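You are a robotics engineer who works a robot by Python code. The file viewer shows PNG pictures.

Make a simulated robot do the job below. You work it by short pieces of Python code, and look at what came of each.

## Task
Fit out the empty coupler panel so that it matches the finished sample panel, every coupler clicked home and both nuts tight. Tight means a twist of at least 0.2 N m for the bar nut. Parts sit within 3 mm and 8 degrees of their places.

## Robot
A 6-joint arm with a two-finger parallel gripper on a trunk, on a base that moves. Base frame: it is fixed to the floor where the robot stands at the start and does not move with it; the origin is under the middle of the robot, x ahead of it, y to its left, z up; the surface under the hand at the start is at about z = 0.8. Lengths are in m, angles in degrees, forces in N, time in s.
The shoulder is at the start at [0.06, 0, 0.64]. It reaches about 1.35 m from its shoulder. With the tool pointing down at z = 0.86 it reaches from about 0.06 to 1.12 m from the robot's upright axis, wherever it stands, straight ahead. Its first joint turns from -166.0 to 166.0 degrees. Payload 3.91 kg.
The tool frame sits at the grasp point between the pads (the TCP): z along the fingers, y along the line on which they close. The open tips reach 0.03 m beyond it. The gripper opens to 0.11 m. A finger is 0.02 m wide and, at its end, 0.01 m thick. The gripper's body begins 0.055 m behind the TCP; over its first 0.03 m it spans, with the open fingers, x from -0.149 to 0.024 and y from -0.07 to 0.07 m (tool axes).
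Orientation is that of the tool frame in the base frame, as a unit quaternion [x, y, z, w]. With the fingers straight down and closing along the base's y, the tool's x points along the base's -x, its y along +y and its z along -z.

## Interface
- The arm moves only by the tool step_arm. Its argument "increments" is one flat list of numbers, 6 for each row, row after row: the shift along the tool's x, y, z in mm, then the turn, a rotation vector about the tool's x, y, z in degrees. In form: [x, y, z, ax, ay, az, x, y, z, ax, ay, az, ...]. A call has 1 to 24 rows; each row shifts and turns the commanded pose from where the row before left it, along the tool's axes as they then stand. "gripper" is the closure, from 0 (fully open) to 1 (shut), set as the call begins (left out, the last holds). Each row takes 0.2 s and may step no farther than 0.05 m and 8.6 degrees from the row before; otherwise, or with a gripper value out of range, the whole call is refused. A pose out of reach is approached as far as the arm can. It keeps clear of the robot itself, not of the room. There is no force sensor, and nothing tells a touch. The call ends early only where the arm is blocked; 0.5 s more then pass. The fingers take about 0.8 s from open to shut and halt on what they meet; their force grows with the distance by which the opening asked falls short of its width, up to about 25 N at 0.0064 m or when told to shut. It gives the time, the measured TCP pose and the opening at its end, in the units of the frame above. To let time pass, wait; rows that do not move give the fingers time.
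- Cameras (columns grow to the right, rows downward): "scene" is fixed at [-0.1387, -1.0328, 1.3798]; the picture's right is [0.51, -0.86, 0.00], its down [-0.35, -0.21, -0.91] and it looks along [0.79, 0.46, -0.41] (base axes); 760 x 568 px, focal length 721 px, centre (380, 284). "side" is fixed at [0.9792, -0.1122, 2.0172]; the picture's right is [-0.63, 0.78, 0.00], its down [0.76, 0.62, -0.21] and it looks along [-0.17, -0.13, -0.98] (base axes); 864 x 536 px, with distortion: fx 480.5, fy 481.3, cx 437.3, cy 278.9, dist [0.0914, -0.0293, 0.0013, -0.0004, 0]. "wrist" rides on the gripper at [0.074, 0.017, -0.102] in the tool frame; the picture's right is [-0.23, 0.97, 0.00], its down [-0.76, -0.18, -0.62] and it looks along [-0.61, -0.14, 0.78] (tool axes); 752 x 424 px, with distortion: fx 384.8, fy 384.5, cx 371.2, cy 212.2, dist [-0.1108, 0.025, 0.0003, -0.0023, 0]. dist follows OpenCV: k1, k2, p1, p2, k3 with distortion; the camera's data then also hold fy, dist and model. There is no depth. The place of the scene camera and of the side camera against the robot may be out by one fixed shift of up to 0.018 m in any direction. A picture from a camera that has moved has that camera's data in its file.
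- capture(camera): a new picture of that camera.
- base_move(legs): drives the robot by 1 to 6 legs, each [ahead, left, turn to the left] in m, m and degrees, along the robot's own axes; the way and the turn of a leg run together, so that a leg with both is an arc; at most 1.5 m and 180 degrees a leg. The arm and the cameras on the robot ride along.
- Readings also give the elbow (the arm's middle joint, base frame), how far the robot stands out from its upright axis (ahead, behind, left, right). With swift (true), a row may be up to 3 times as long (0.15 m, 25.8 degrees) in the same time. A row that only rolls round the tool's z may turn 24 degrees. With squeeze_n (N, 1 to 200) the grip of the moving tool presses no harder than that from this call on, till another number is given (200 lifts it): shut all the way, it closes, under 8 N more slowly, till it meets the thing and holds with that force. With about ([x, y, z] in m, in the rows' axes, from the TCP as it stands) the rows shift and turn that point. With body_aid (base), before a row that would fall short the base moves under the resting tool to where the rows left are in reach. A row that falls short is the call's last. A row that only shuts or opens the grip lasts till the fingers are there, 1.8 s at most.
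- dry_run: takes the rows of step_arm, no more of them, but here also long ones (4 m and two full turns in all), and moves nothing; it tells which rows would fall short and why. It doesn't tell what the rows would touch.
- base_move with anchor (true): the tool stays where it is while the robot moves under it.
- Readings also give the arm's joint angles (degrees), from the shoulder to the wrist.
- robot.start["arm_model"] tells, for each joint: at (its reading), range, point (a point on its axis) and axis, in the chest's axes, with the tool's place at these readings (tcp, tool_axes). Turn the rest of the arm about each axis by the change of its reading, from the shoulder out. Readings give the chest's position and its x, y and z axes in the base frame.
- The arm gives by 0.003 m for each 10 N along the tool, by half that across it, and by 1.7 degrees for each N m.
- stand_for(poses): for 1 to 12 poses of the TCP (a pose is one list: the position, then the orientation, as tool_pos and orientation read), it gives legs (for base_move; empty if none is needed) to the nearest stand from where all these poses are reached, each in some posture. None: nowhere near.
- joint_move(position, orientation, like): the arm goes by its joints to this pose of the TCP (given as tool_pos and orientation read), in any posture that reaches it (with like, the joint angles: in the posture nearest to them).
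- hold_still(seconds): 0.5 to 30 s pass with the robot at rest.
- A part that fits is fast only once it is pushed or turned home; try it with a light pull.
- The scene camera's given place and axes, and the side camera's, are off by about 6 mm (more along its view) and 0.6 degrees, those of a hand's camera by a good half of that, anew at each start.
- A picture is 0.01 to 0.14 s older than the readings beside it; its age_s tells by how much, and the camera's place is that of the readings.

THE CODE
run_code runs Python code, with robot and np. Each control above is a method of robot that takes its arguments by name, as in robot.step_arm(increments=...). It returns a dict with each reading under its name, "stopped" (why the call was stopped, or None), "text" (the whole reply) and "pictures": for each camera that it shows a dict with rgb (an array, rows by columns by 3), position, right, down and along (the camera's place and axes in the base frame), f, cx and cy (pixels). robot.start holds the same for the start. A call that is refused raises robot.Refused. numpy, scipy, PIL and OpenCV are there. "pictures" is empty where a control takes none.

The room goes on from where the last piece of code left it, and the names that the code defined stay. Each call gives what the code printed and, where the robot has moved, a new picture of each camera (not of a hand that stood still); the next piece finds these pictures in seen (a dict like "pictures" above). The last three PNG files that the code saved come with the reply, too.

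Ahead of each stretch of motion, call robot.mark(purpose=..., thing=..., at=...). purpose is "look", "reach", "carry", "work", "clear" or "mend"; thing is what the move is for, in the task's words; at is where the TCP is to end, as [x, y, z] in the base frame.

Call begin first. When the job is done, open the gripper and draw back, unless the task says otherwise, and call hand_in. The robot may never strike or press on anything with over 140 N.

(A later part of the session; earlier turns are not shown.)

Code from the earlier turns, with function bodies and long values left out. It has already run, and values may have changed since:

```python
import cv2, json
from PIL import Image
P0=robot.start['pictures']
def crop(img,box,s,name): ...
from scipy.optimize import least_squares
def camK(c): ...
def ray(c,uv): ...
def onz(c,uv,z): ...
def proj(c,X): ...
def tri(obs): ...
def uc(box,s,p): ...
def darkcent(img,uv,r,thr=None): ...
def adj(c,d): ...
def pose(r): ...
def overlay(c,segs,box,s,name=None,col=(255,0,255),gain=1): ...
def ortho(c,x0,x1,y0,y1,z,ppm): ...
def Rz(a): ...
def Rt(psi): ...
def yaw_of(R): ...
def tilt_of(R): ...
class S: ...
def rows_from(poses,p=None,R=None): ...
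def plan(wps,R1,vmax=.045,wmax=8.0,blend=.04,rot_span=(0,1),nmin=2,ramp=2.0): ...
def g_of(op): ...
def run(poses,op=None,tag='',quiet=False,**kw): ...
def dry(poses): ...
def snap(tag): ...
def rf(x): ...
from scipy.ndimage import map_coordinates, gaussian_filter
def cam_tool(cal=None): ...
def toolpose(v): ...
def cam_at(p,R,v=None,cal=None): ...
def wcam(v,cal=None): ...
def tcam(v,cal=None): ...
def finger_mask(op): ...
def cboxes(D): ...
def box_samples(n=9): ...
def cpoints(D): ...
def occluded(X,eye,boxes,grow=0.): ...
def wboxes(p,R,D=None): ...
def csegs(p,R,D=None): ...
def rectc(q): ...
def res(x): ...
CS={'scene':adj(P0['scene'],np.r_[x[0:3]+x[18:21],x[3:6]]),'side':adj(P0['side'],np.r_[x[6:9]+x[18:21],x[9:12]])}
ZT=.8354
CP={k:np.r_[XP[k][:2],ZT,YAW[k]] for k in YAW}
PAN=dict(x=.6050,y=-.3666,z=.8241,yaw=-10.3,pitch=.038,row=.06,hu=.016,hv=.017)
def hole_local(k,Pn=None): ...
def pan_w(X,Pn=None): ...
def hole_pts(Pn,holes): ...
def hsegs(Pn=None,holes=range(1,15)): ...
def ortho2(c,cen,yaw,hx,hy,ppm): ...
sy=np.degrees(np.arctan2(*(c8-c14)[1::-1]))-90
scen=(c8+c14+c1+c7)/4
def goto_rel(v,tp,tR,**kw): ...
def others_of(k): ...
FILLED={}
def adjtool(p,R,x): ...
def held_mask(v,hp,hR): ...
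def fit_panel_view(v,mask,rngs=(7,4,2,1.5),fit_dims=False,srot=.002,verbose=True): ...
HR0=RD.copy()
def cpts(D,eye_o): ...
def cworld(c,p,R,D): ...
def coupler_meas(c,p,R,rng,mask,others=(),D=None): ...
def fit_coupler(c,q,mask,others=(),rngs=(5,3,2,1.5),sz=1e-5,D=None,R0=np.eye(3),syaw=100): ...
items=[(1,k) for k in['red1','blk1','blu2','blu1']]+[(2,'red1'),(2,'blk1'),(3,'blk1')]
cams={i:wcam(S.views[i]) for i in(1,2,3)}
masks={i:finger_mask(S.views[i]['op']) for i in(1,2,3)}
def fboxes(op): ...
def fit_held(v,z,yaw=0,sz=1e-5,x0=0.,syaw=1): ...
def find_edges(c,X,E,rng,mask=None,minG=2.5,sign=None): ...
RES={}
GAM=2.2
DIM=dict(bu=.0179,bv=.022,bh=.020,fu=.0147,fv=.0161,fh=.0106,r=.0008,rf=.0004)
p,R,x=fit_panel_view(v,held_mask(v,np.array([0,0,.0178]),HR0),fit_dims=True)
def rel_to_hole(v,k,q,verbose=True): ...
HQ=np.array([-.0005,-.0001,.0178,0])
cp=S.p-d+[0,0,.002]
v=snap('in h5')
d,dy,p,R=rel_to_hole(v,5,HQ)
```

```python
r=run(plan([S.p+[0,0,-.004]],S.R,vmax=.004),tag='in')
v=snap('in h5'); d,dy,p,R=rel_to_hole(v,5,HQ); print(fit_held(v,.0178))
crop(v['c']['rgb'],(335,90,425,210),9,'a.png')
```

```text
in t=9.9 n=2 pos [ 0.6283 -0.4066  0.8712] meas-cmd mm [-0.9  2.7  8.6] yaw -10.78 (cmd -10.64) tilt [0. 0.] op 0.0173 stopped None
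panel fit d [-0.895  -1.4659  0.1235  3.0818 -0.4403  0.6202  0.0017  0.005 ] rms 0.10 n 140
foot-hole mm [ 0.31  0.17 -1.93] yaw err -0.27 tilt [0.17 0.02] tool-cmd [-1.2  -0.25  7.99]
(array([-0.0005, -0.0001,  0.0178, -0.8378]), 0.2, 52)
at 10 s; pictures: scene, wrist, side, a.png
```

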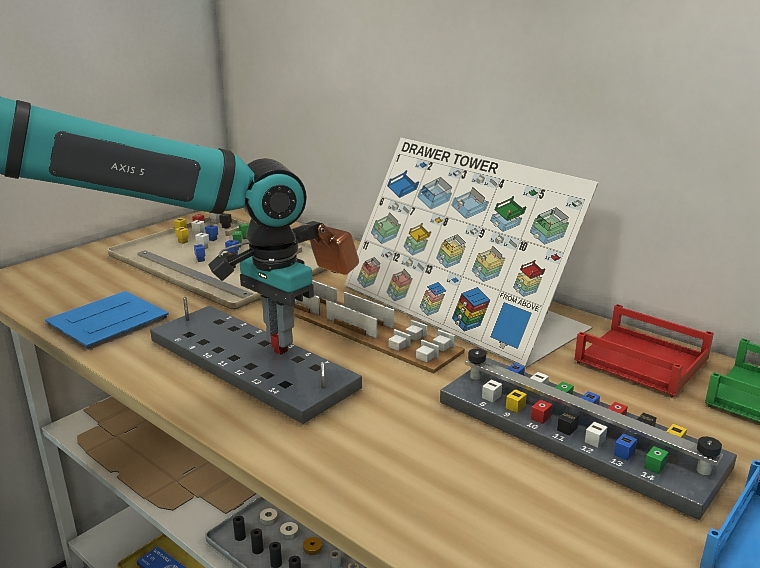

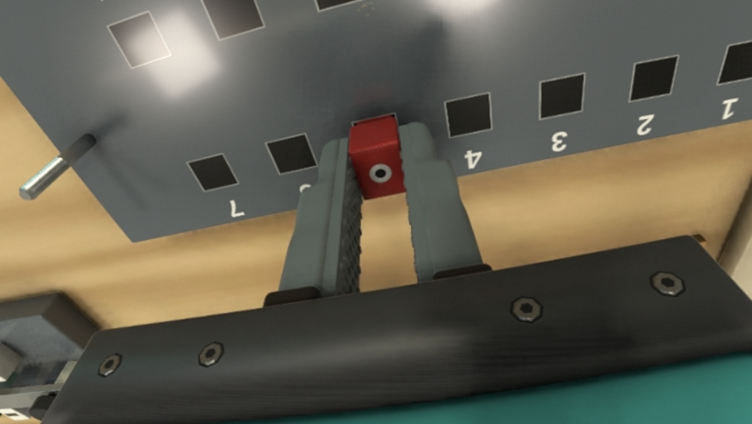

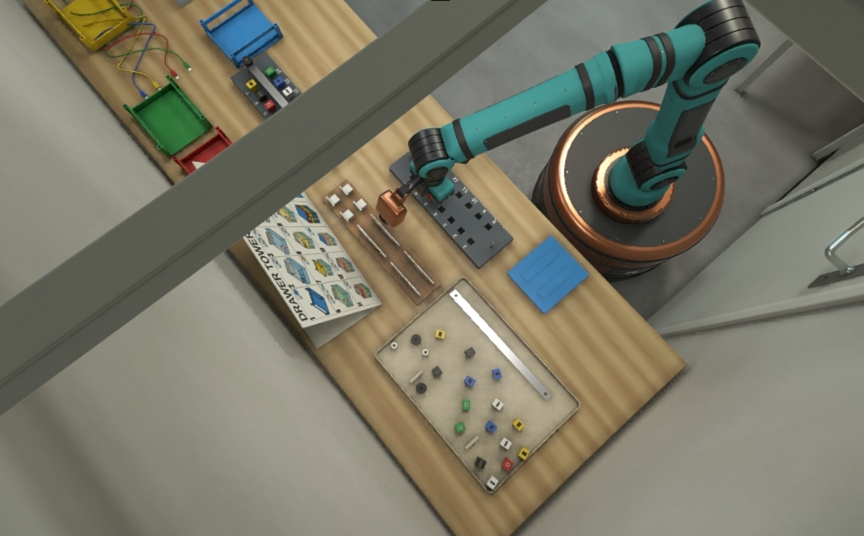

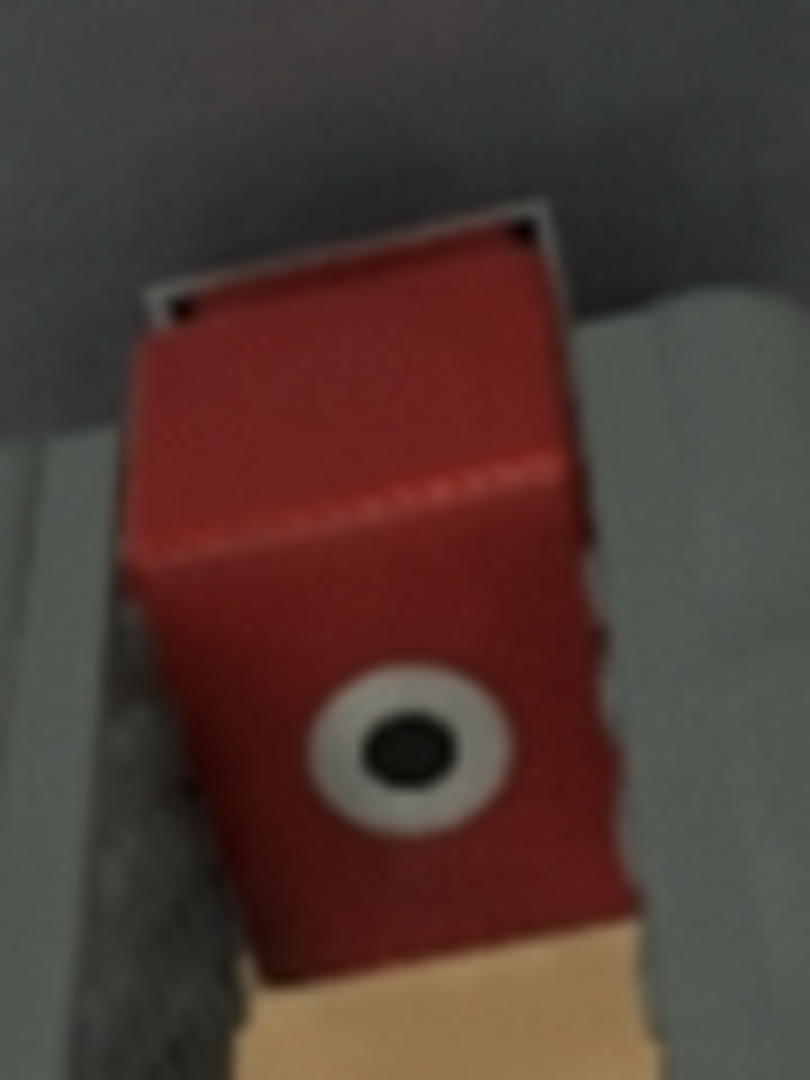

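```python
r=run(plan([S.p+[0,0,-.004]],S.R,vmax=.004),tag='in')
v=snap('in h5'); d,dy,p,R=rel_to_hole(v,5,HQ); print(fit_held(v,.0178))
crop(v['c']['rgb'],(335,90,425,210),9,'a.png')
```

```text
in t=10.5 n=2 pos [ 0.6275 -0.4067  0.8703] meas-cmd mm [-1.7  2.6 11.7] yaw -10.78 (cmd -10.64) tilt [-0.02 -0.23] op 0.0173 stopped None
panel fit d [ 0.6588 -2.2846  0.0467  4.1771 -1.2867  1.0193  0.0017  0.0052] rms 0.10 n 140
foot-hole mm [ 0.31  0.22 -2.29] yaw err -0.28 tilt [ 0.14 -0.08] tool-cmd [-1.28 -0.18 11.63]
(array([-0.0006, -0.0001,  0.0178, -0.4488]), 0.24, 46)
at 11 s; pictures: scene, wrist, side, a.png
```

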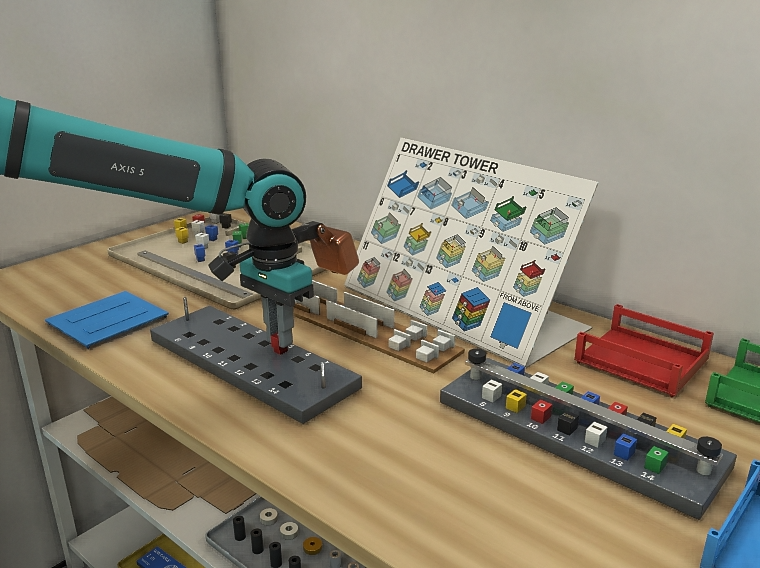

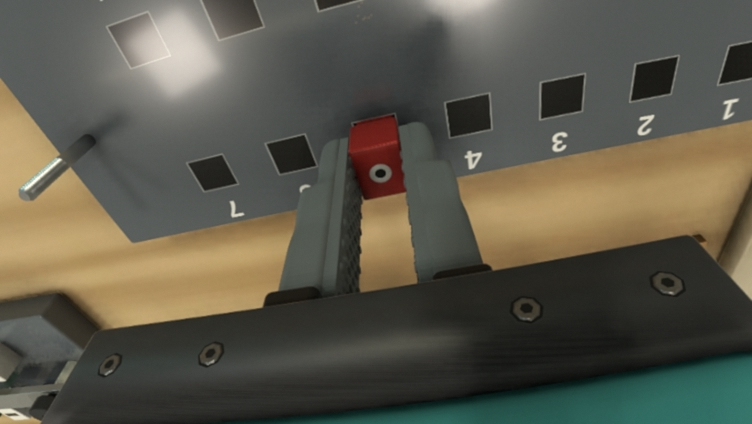

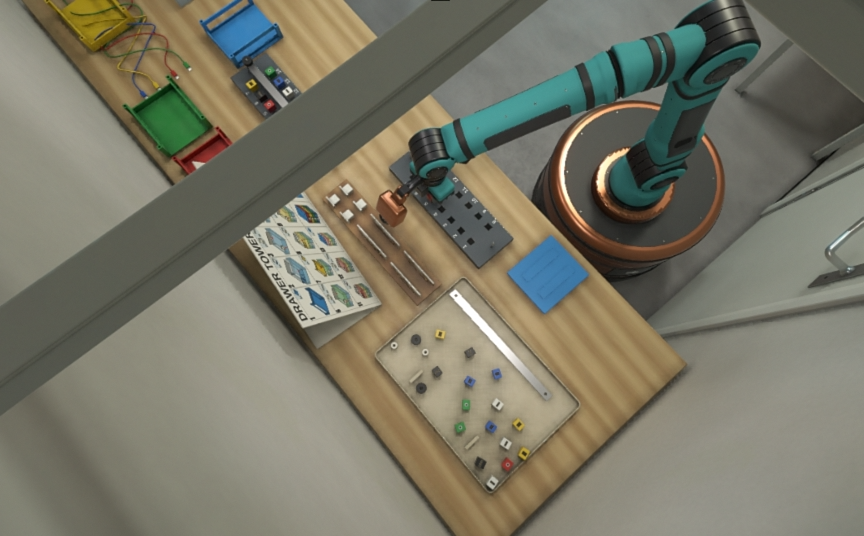

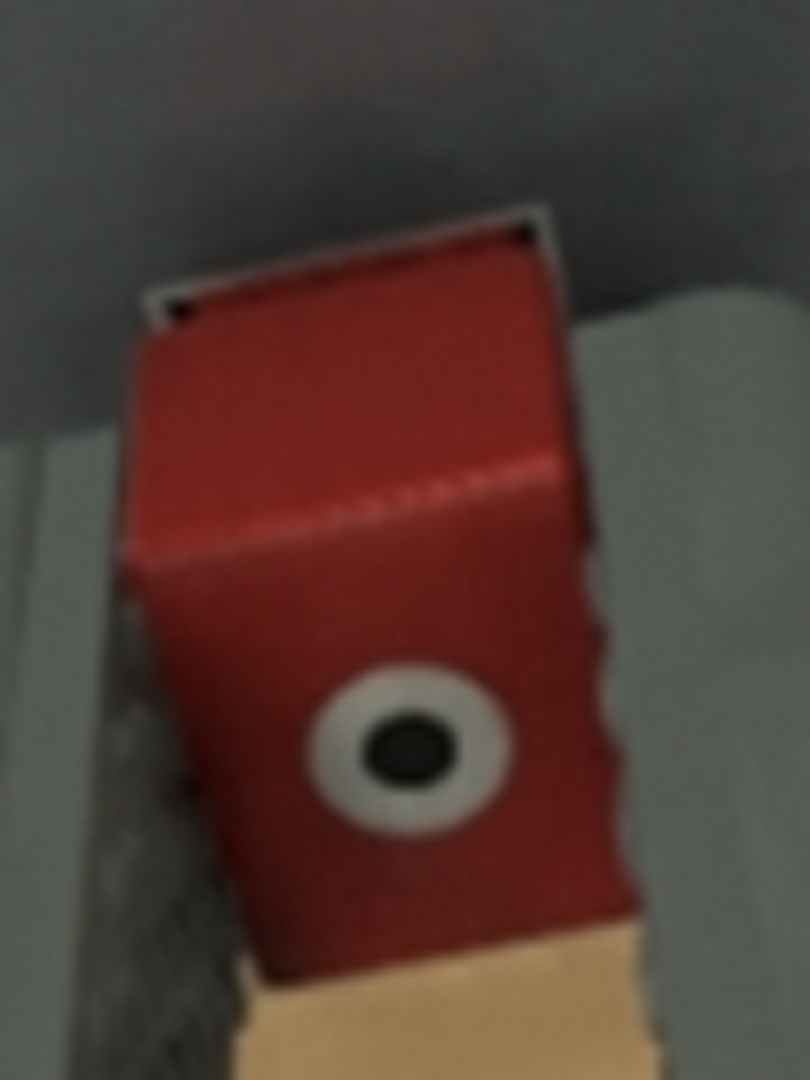

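```python
robot.mark(purpose='mend',thing='red coupler at hole 5',at=[float(a) for a in pan_w(hole_local(5))+[0,0,.055]])
up=S.p+[0,0,.010+.0023+.006]
ps=plan([up],S.R,vmax=.012)
R0_=S.R.copy()
for i in range(1,6): ps.append((up,Rz(-18*i)@R0_))
r=run(ps,tag='turn90')
v=snap('turn90 h5')
def rel_to_hole(v,k,q,verbose=True,mod=180):
    hp,hR=q[:3],Rz(q[3])@HR0
    p,R,x=fit_panel_view(v,held_mask(v,hp,hR),verbose=verbose)
    W=R@hR; foot=p+R@hp+W@[0,0,-DIM['bh']-DIM['fh']]
    d=foot-pan_w(hole_local(k)); dy=(np.degrees(np.arctan2(W[1,0],W[0,0]))-PAN['yaw']+mod/2)%mod-mod/2
    if verbose: print('foot-hole mm',np.round(d*1000,2),'yaw err %.2f'%dy,'tilt',np.round(tilt_of(R),2),'tool-cmd',np.round((p-v['cp'])*1000,2))
    return d,dy,p,R
d,dy,p,R=rel_to_hole(v,5,HQ,mod=90); print(fit_held(v,.0178))
crop(v['c']['rgb'],(335,90,425,210),9,'a.png')
crop(robot.capture(camera='scene')['pictures']['scene']['rgb'],(240,300,320,370),12,'b.png')
```

```text
turn90 t=12.4 n=7 pos [ 0.6277 -0.4065  0.8778] meas-cmd mm [-1.5  2.8  0.9] yaw -100.71 (cmd -100.64) tilt [0.02 0.16] op 0.0173 stopped None
panel fit d [ -1.2719  -1.1826  -1.6706  -5.3162  -1.0468 -12.6082   0.0008  -0.0005] rms 0.97 n 25
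foot-hole mm [-2.04 -0.15  3.7 ] yaw err -0.96 tilt [-0.25  0.19] tool-cmd [-2.73  0.06 -0.69]
(array([-0.0003, -0.0001,  0.0178, -0.7185]), 0.17, 58)
at 12 s; pictures: scene, wrist, side, a.png, b.png
```

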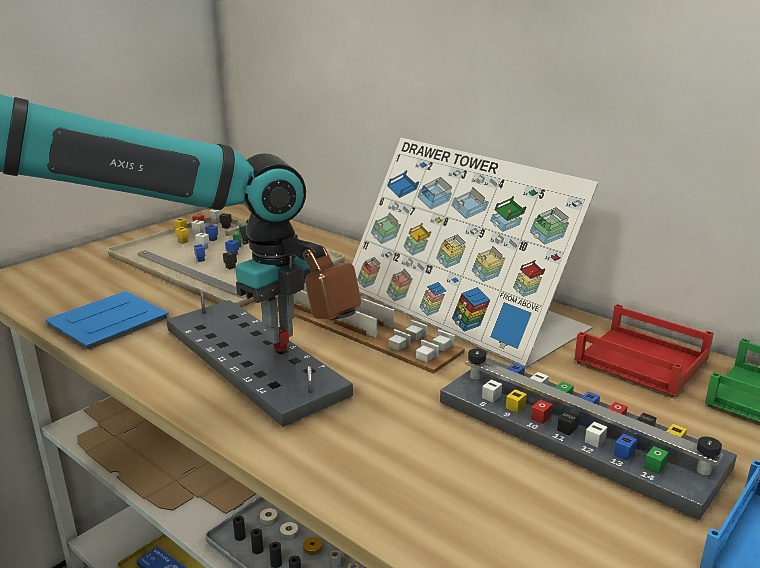

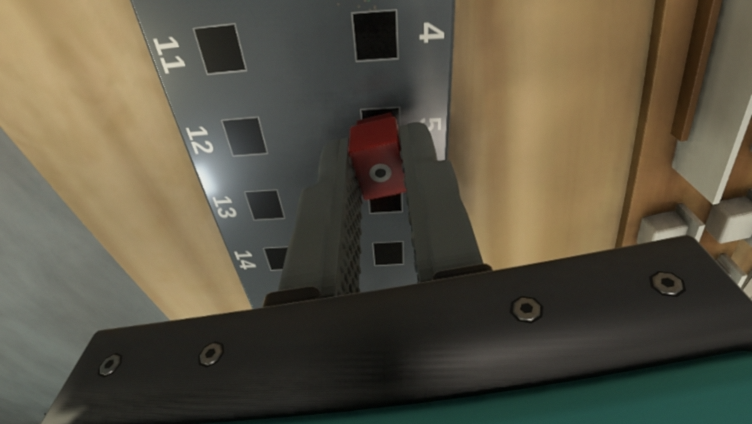

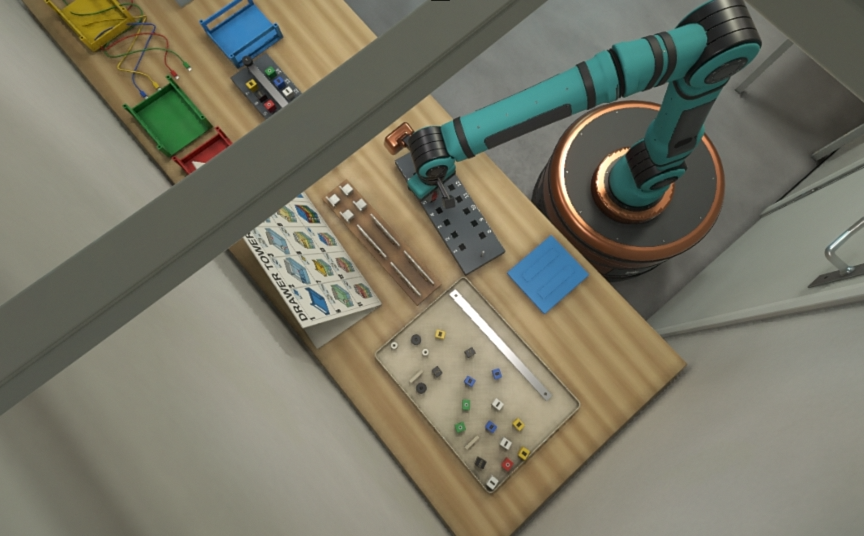

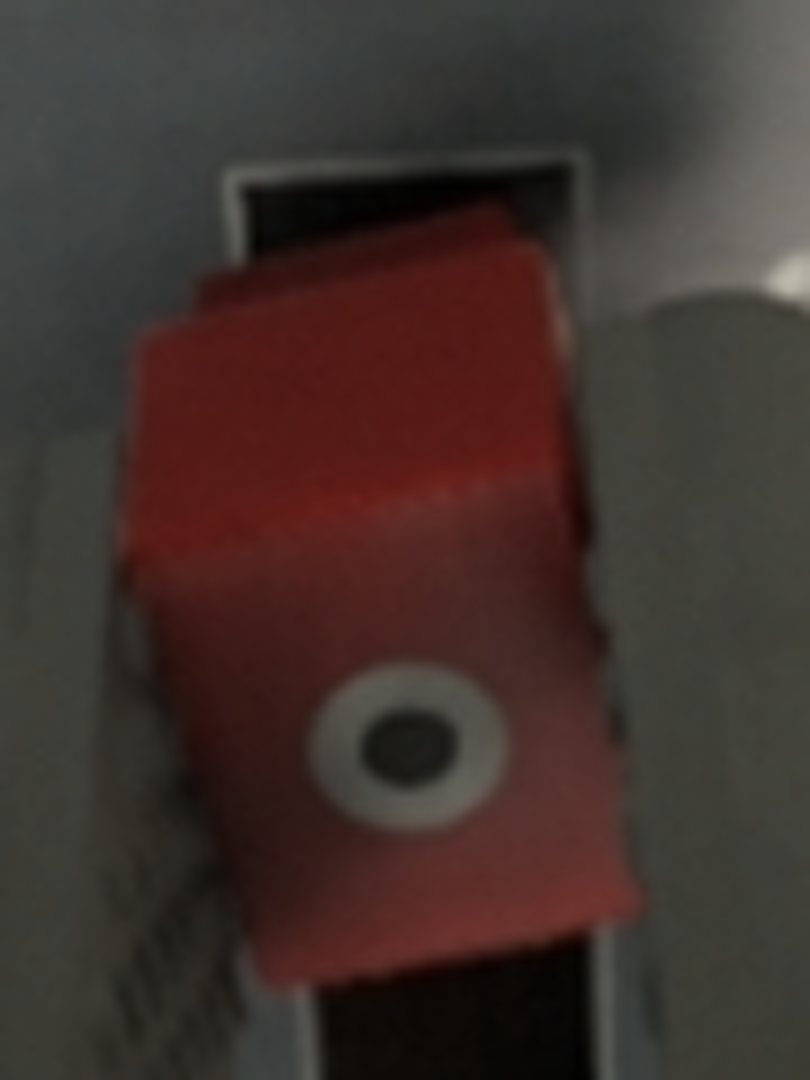

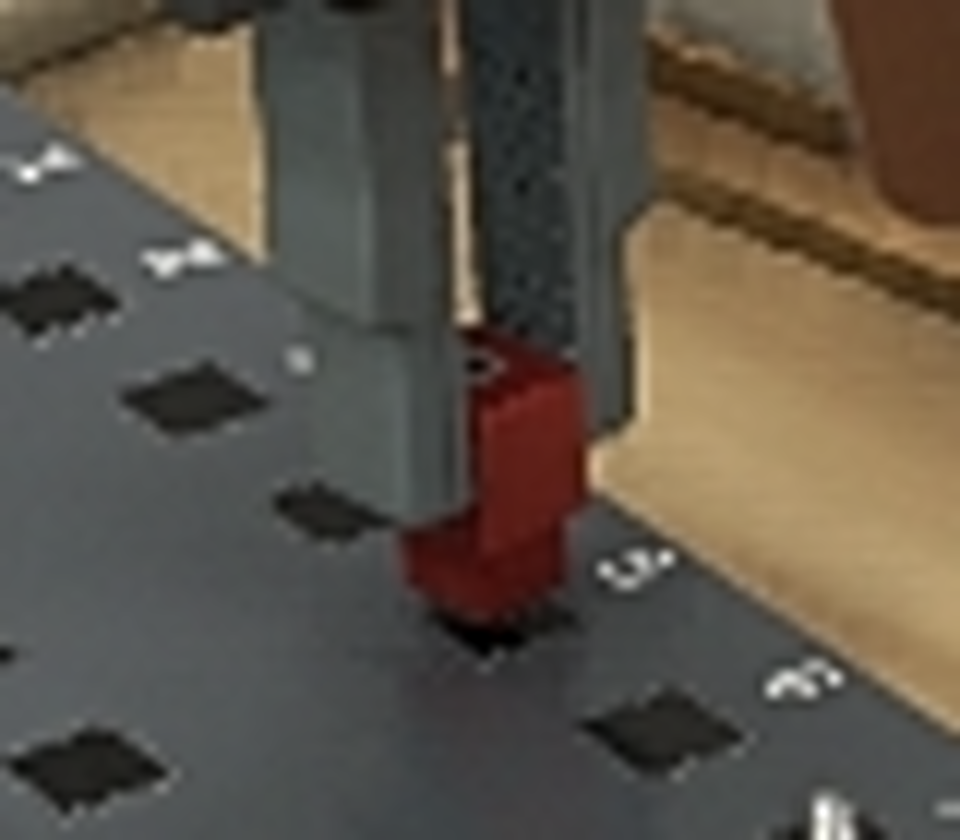

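```python
def relocate_panel(v,mask,guess,ptool=None,rngs=(10,6,3,2,1.5)):
    "fit the panel's x,y,yaw with the tool pose given"
    p,R=ptool or toolpose(v); c=cam_at(p,R,v); x=np.array(guess,float); holes=[k for k in range(1,15) if k not in FILLED]
    for rng in rngs:
        Pn=dict(PAN);Pn.update(zip(('x','y','yaw','z'),x)); X,E=hole_pts(Pn,holes); ok,m,n,w=find_edges(c,X,E,rng,mask,minG=6); ok&=((X-c['position'])@c['along']>.05)
        def f(x):
            Pn=dict(PAN);Pn.update(zip(('x','y','yaw','z'),x)); X,_=hole_pts(Pn,holes); return np.r_[(((proj(c,X)-m)*n).sum(1)*w)[ok],(x[3]-PAN['z'])/.003*.3]
        s=least_squares(f,x,x_scale=[.001,.001,.3,.001],loss='soft_l1',f_scale=.3); x=s.x
    print(x,np.sqrt(np.mean(s.fun**2)),ok.sum()); return x
v=S.views[-1]; pt=(v['cp']+[-.0015,-.0003,.0016],toolpose(v)[1]); c=cam_at(*pt,v)
obs={4:(376,35),11:(220,48),12:(244,136),13:(265,204),7:(388,253)}
W=onz(c,list(obs.values()),PAN['z']); L=np.array([hole_local(k) for k in obs])
s=least_squares(lambda x:(L@Rz(x[2]).T+[x[0],x[1],PAN['z']]-W).ravel(),[PAN['x'],PAN['y'],-20]); print(s.x)
PAN0=dict(PAN)
x=relocate_panel(v,held_mask(v,HQ[:3],HR0),np.r_[s.x,PAN['z']],pt,rngs=(3,2,1.5))
PAN.update(x=x[0],y=x[1],yaw=x[2])
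d,dy,p,R=rel_to_hole(v,5,HQ,mod=90)
sd_=robot.capture(camera='side')['pictures']['side']['rgb']; sc_=robot.capture(camera='scene')['pictures']['scene']['rgb']
a=np.abs(sd_.astype(int)-P0['side']['rgb']).sum(2).clip(0,255).astype(np.uint8)
crop(np.dstack([a]*3),(300,120,620,510),3,'a.png')
crop(sd_,(390,220,520,330),8,'b.png')
```

```text
[  0.6132  -0.3643 -20.1768]
[  0.6134  -0.3641 -20.0822   0.8252] 0.18877226813837855 113
panel fit d [-0.2108 -1.3641 -0.404  -3.0793 -2.5353  0.6731  0.0015  0.0025] rms 0.14 n 113
foot-hole mm [-1.27  0.19  4.96] yaw err 9.50 tilt [-0.12  0.11] tool-cmd [-1.67 -0.12  0.58]
at 12 s; pictures: a.png, b.png
```

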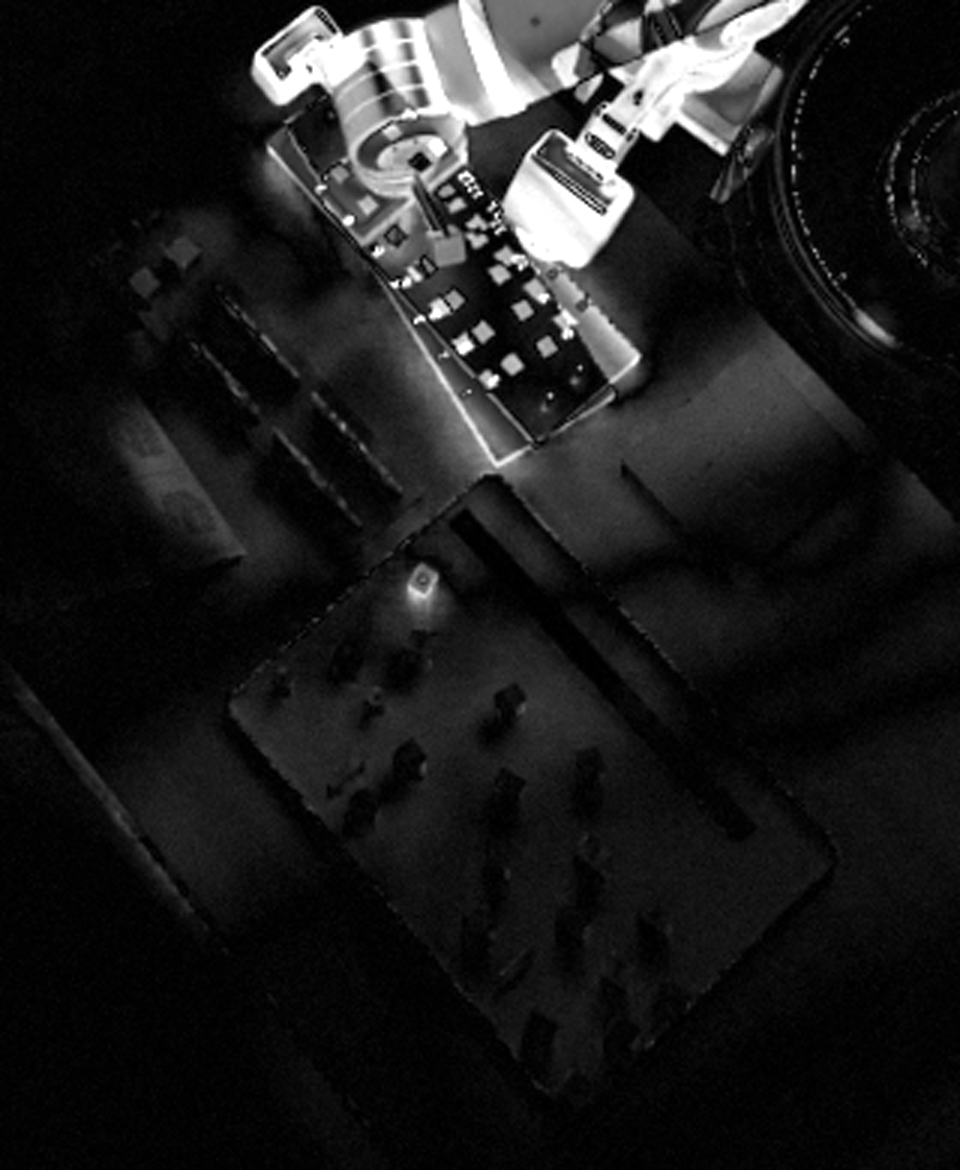

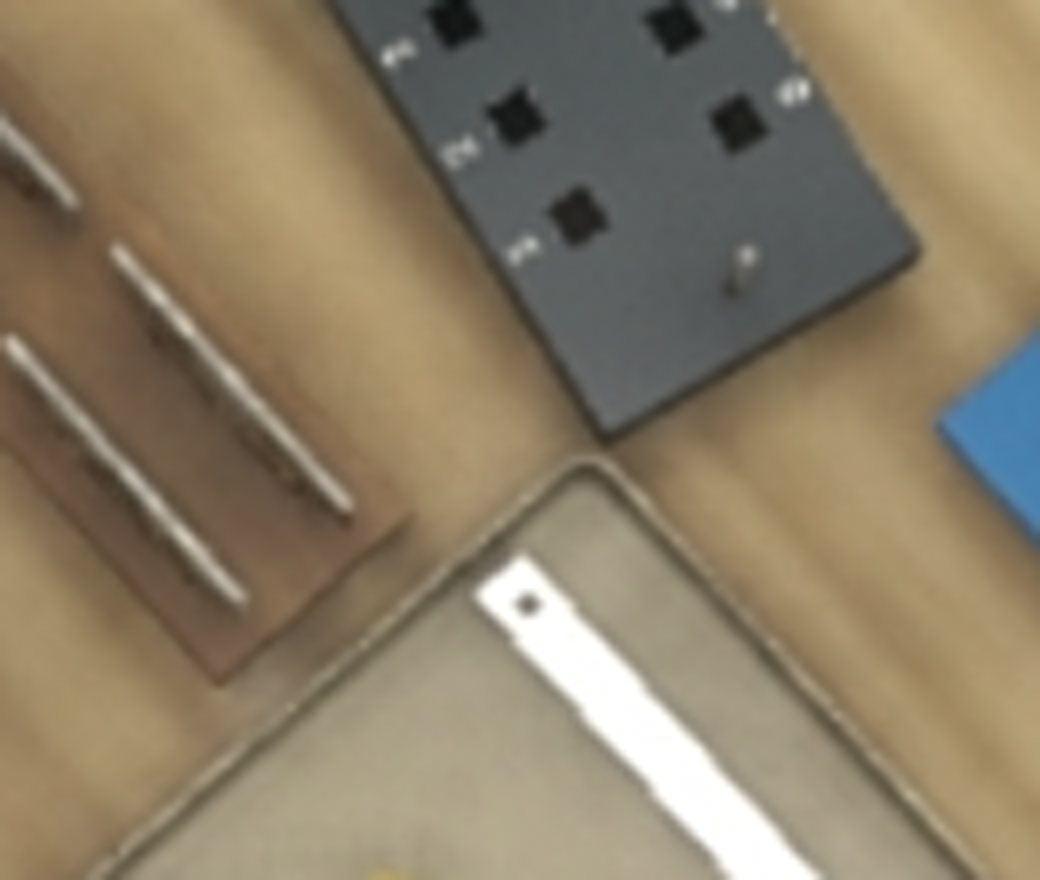

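```python
robot.mark(purpose='mend',thing='red coupler at hole 5',at=[float(a) for a in pan_w(hole_local(5))+[0,0,.044]])
cp=S.p-d+[0,0,.002]
r=run(plan([cp],Rt(yaw_of(S.R)-dy),vmax=.008),tag='low')
v=snap('low90 h5'); d,dy,p,R=rel_to_hole(v,5,HQ,mod=90)
crop(v['c']['rgb'],(335,90,425,210),9,'a.png')
if np.linalg.norm(d[:2])<.001 and abs(dy)<1:
    r=run(plan([S.p-d+[0,0,-.0045]],S.R,vmax=.004),tag='in')
    v=snap('in90 h5'); d,dy,p,R=rel_to_hole(v,5,HQ,mod=90)
    crop(v['c']['rgb'],(335,90,425,210),9,'b.png')
```

```text
low t=13.4 n=2 pos [ 0.6287 -0.4068  0.8757] meas-cmd mm [-1.7  2.7  1.8] yaw -110.11 (cmd -110.14) tilt [0.12 0.23] op 0.0173 stopped None
panel fit d [-0.4042 -0.6356 -0.4996 -1.2916 -1.4144  0.6069  0.0029  0.0024] rms 0.15 n 86
foot-hole mm [0.05 0.68 2.74] yaw err 0.20 tilt [0.1  0.23] tool-cmd [-1.44  0.34  1.32]
in t=14.2 n=2 pos [ 0.6298 -0.4082  0.8684] meas-cmd mm [-0.6  2.   1.7] yaw -110.11 (cmd -110.14) tilt [0.12 0.23] op 0.0173 stopped None
panel fit d [ 1.2044 -1.0005 -0.0057 -2.6885 -1.181   1.3975  0.0037  0.0036] rms 0.19 n 81
foot-hole mm [-0.29 -0.31 -4.76] yaw err 0.05 tilt [0.13 0.29] tool-cmd [-1.68 -0.01  1.06]
at 14 s; pictures: scene, wrist, side, a.png, b.png
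```

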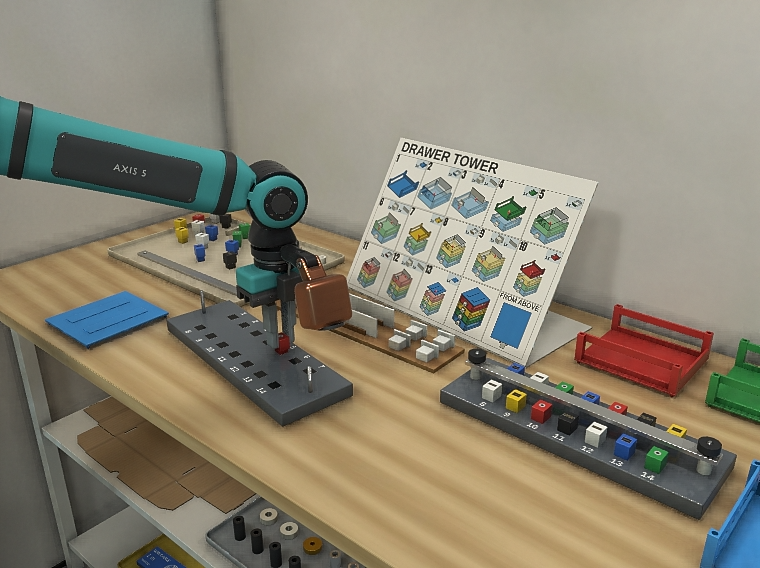

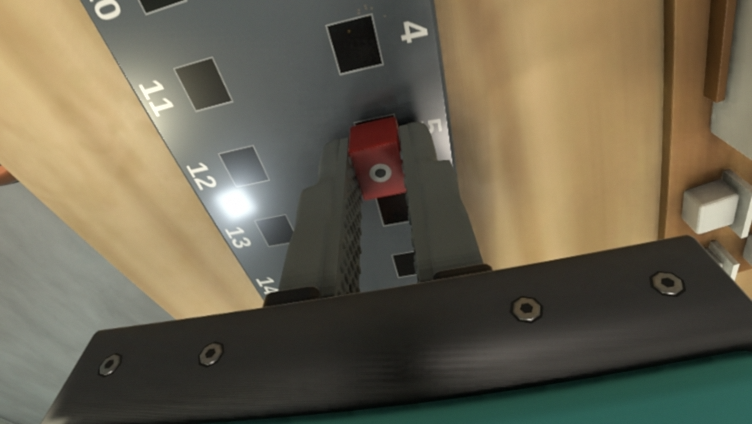

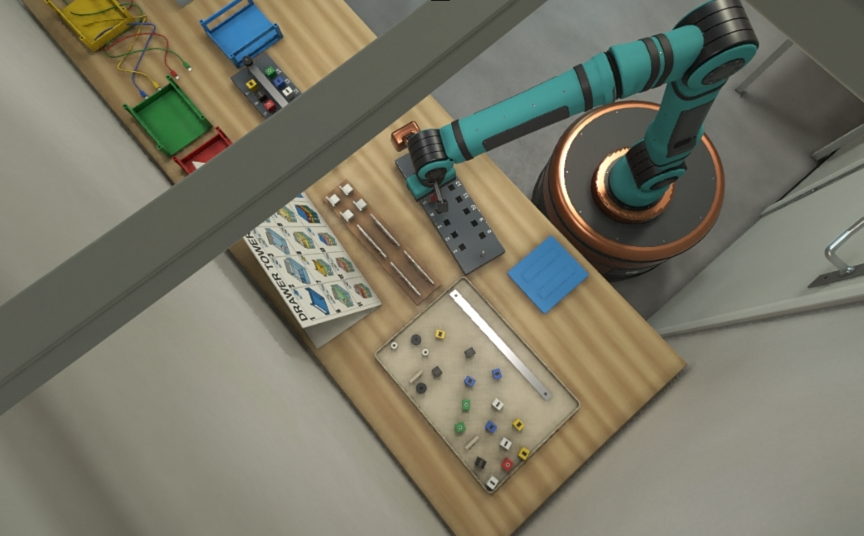

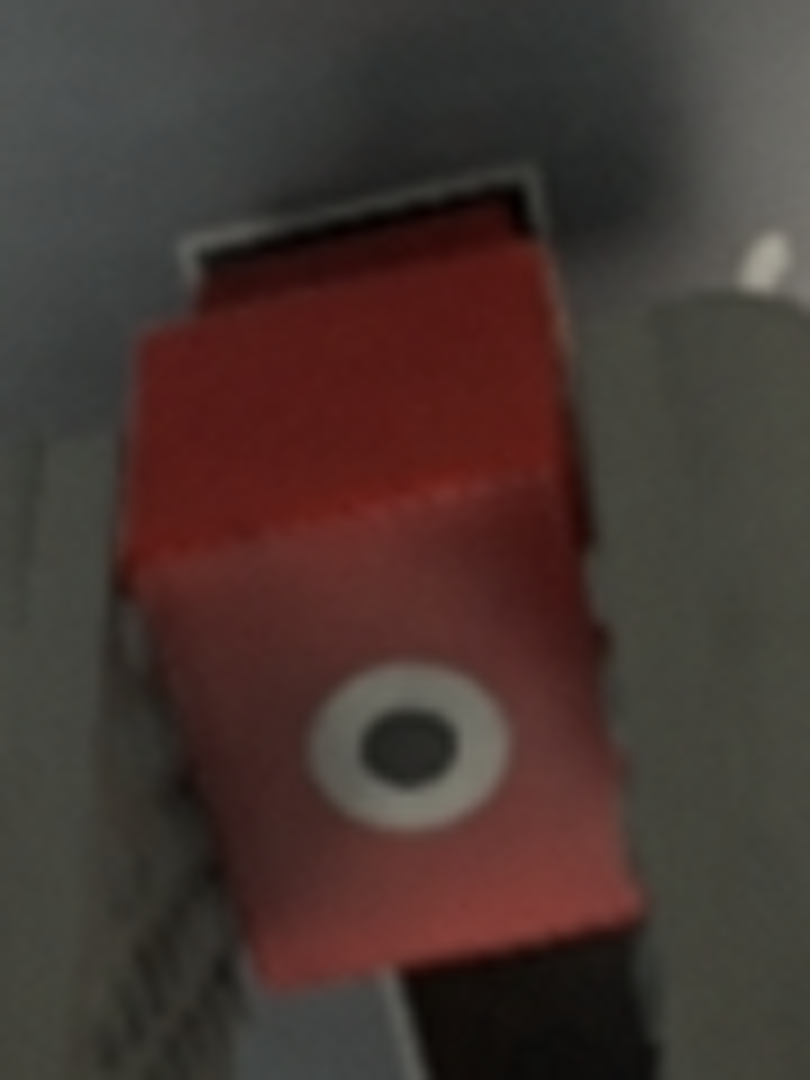

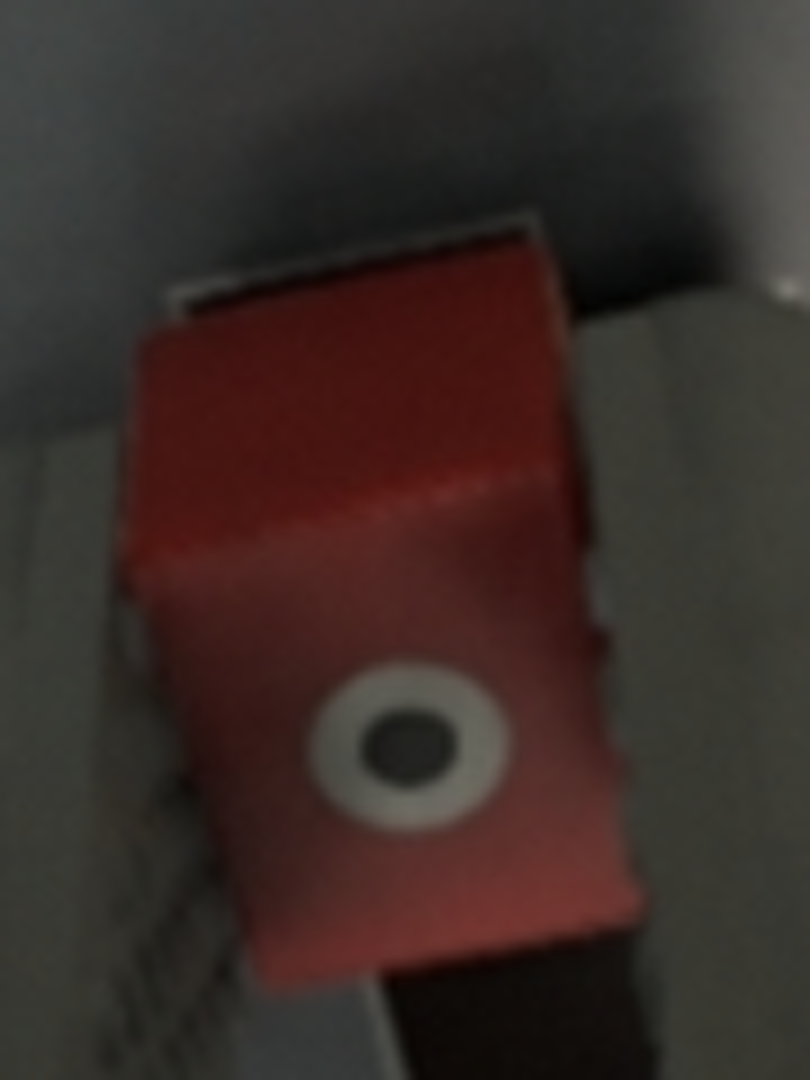

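```python
for i,k in items:
    c=cams[i]; best=[]
    for fu,fv in((.0146,.0161),(.0161,.0146)):
        D=dict(DIM,fu=fu,fv=fv); best.append(fit_coupler(c,CP[k],masks[i],others_of(k),D=D)[1:])
    print(i,k,best)
c=cams[1]
ims=[]
for k in('blk1','blu2','blu1'):
    q=fit_coupler(c,CP[k],masks[1],others_of(k))[0]; uv=proj(c,q[:3]-[0,0,.015]); 
    row=[]
    for fu,fv in((.0146,.0161),(.0161,.0146)):
        im=overlay(c,csegs(q[:3],Rz(q[3]),dict(DIM,fu=fu,fv=fv))[12:],(uv[0]-36,uv[1]-36,uv[0]+26,uv[1]+26),7,col=(0,255,0),gain=1.6); row.append(cv2.resize(im,(434,434)))
    ims.append(np.vstack(row))
Image.fromarray(np.hstack(ims)).save('a.png')
# sample: overlay both orientations on coupler 14, 13, 12 in the scene picture
sc=dict(CS['scene'])
a=[];b=[]
for k in(11,12,13,14):
    q=scen+Rz(sy)@hole_local(k); a+=csegs(q,Rz(sy))[:12]; b+=csegs(q,Rz(sy+90))[:12]
Image.fromarray(np.vstack([overlay(sc,s_,(545,400,690,480),8,col=(255,0,255)) for s_ in(a,b)])).save('b.png')
```

```text
1 red1 [(0.46, 90), (0.48, 81)]
1 blk1 [(0.28, 106), (0.46, 108)]
1 blu2 [(0.16, 83), (0.43, 85)]
1 blu1 [(0.31, 92), (0.7, 90)]
2 red1 [(0.43, 94), (0.64, 92)]
2 blk1 [(0.34, 102), (0.49, 100)]
3 blk1 [(0.38, 102), (0.51, 100)]
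at 14 s; pictures: a.png, b.png
```

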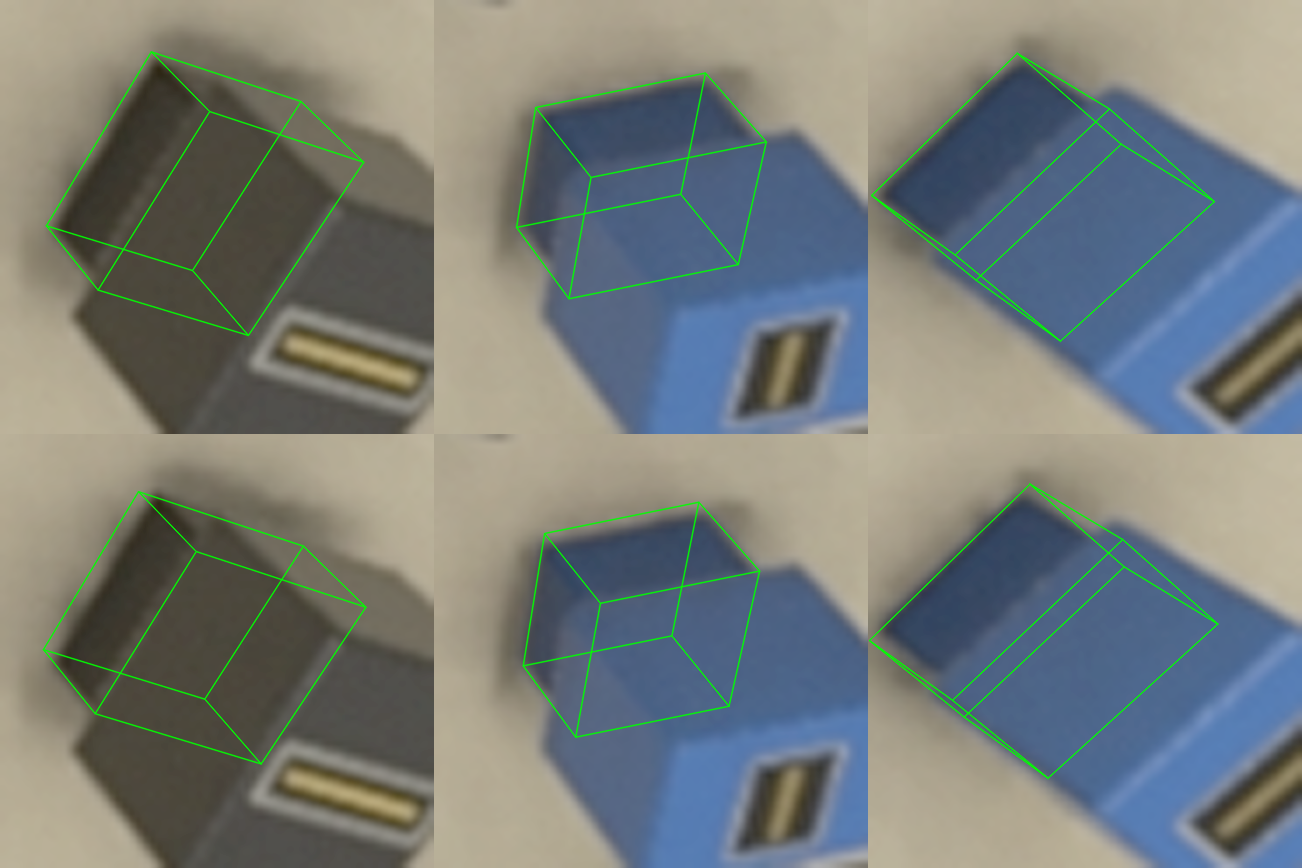

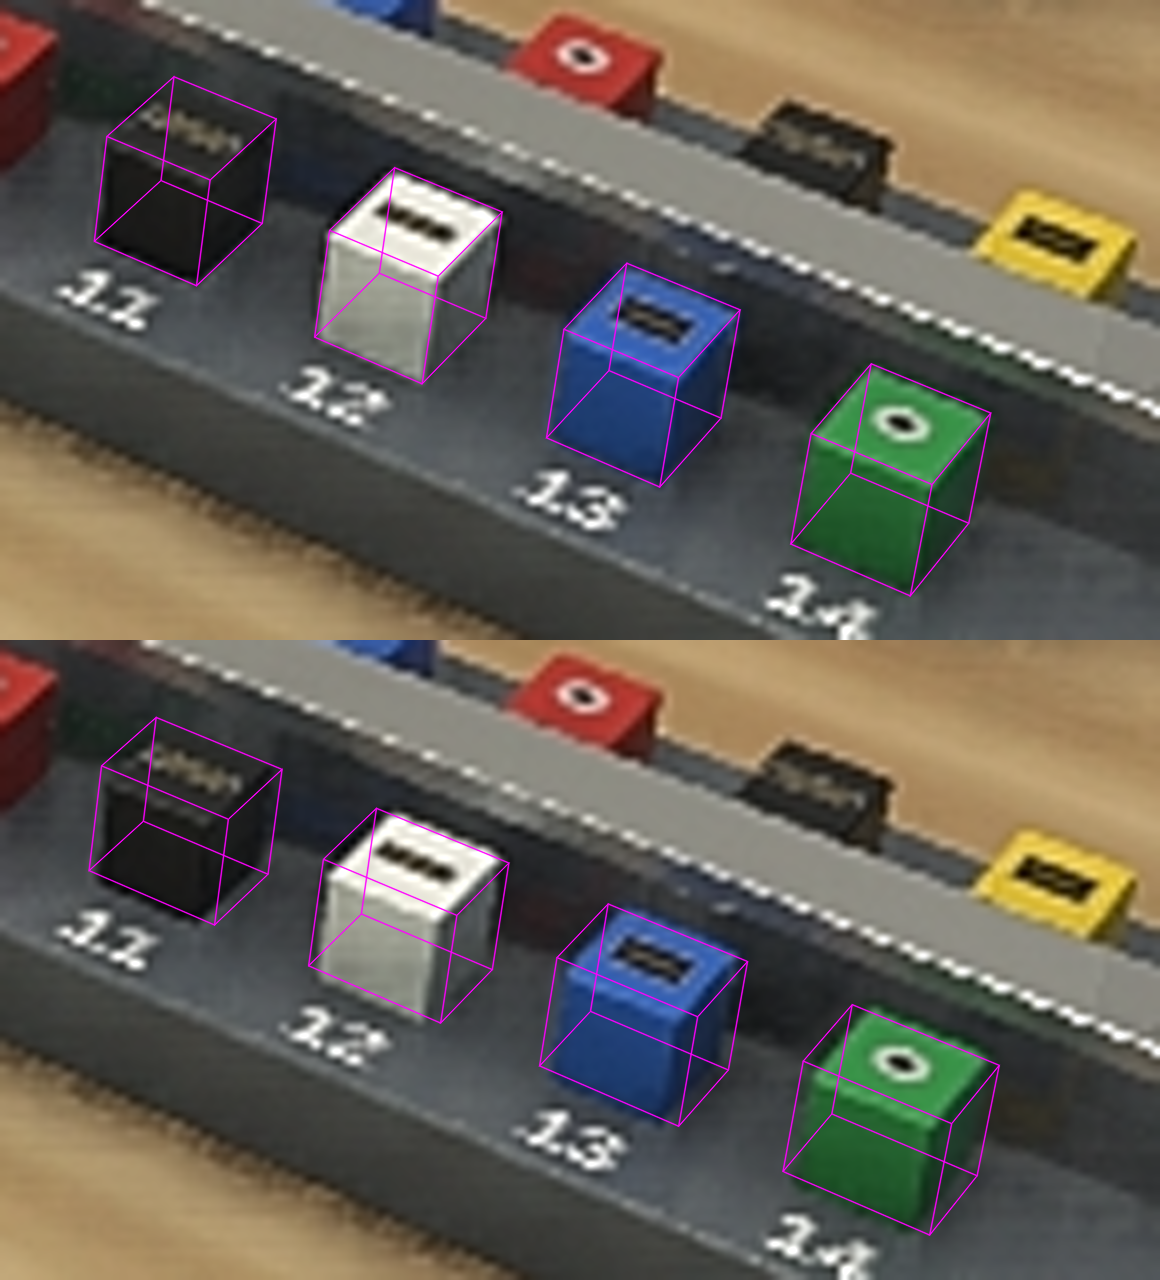

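```python
robot.mark(purpose='work',thing='press red coupler home in hole 5',at=[float(a) for a in pan_w(hole_local(5))+[0,0,.0378]])
for dz in(.004,.003):
    r=run(plan([S.p+[0,0,-dz]],S.R,vmax=.004,nmin=1),tag='in')
    v=snap('in90 h5'); d,dy,p,R=rel_to_hole(v,5,HQ,mod=90)
crop(v['c']['rgb'],(335,90,425,210),9,'a.png')
crop(robot.capture(camera='scene')['pictures']['scene']['rgb'],(240,300,320,370),12,'b.png')
```

```text
in t=15.0 n=2 pos [ 0.6291 -0.4079  0.864 ] meas-cmd mm [-1.3  2.3  1.3] yaw -110.11 (cmd -110.14) tilt [0.24 0.45] op 0.0173 stopped None
panel fit d [-0.5221 -0.6931 -0.5346 -2.3189 -0.7812 -0.0089  0.0047  0.0037] rms 0.22 n 86
foot-hole mm [-0.05 -0.39 -8.66] yaw err 0.07 tilt [0.07 0.36] tool-cmd [-1.38 -0.03  1.16]
in t=15.7 n=1 pos [ 0.6278 -0.4086  0.8611] meas-cmd mm [-2.6  1.6  1.4] yaw -110.20 (cmd -110.14) tilt [0.03 0.16] op 0.0173 stopped None
panel fit d [-1.0669 -0.2048 -0.9414 -1.0555 -0.0417  1.2038  0.0056  0.0038] rms 0.20 n 85
foot-hole mm [  0.08  -0.38 -11.32] yaw err 0.03 tilt [0.05 0.2 ] tool-cmd [-1.39 -0.01  1.5 ]
at 16 s; pictures: scene, wrist, side, a.png, b.png
```

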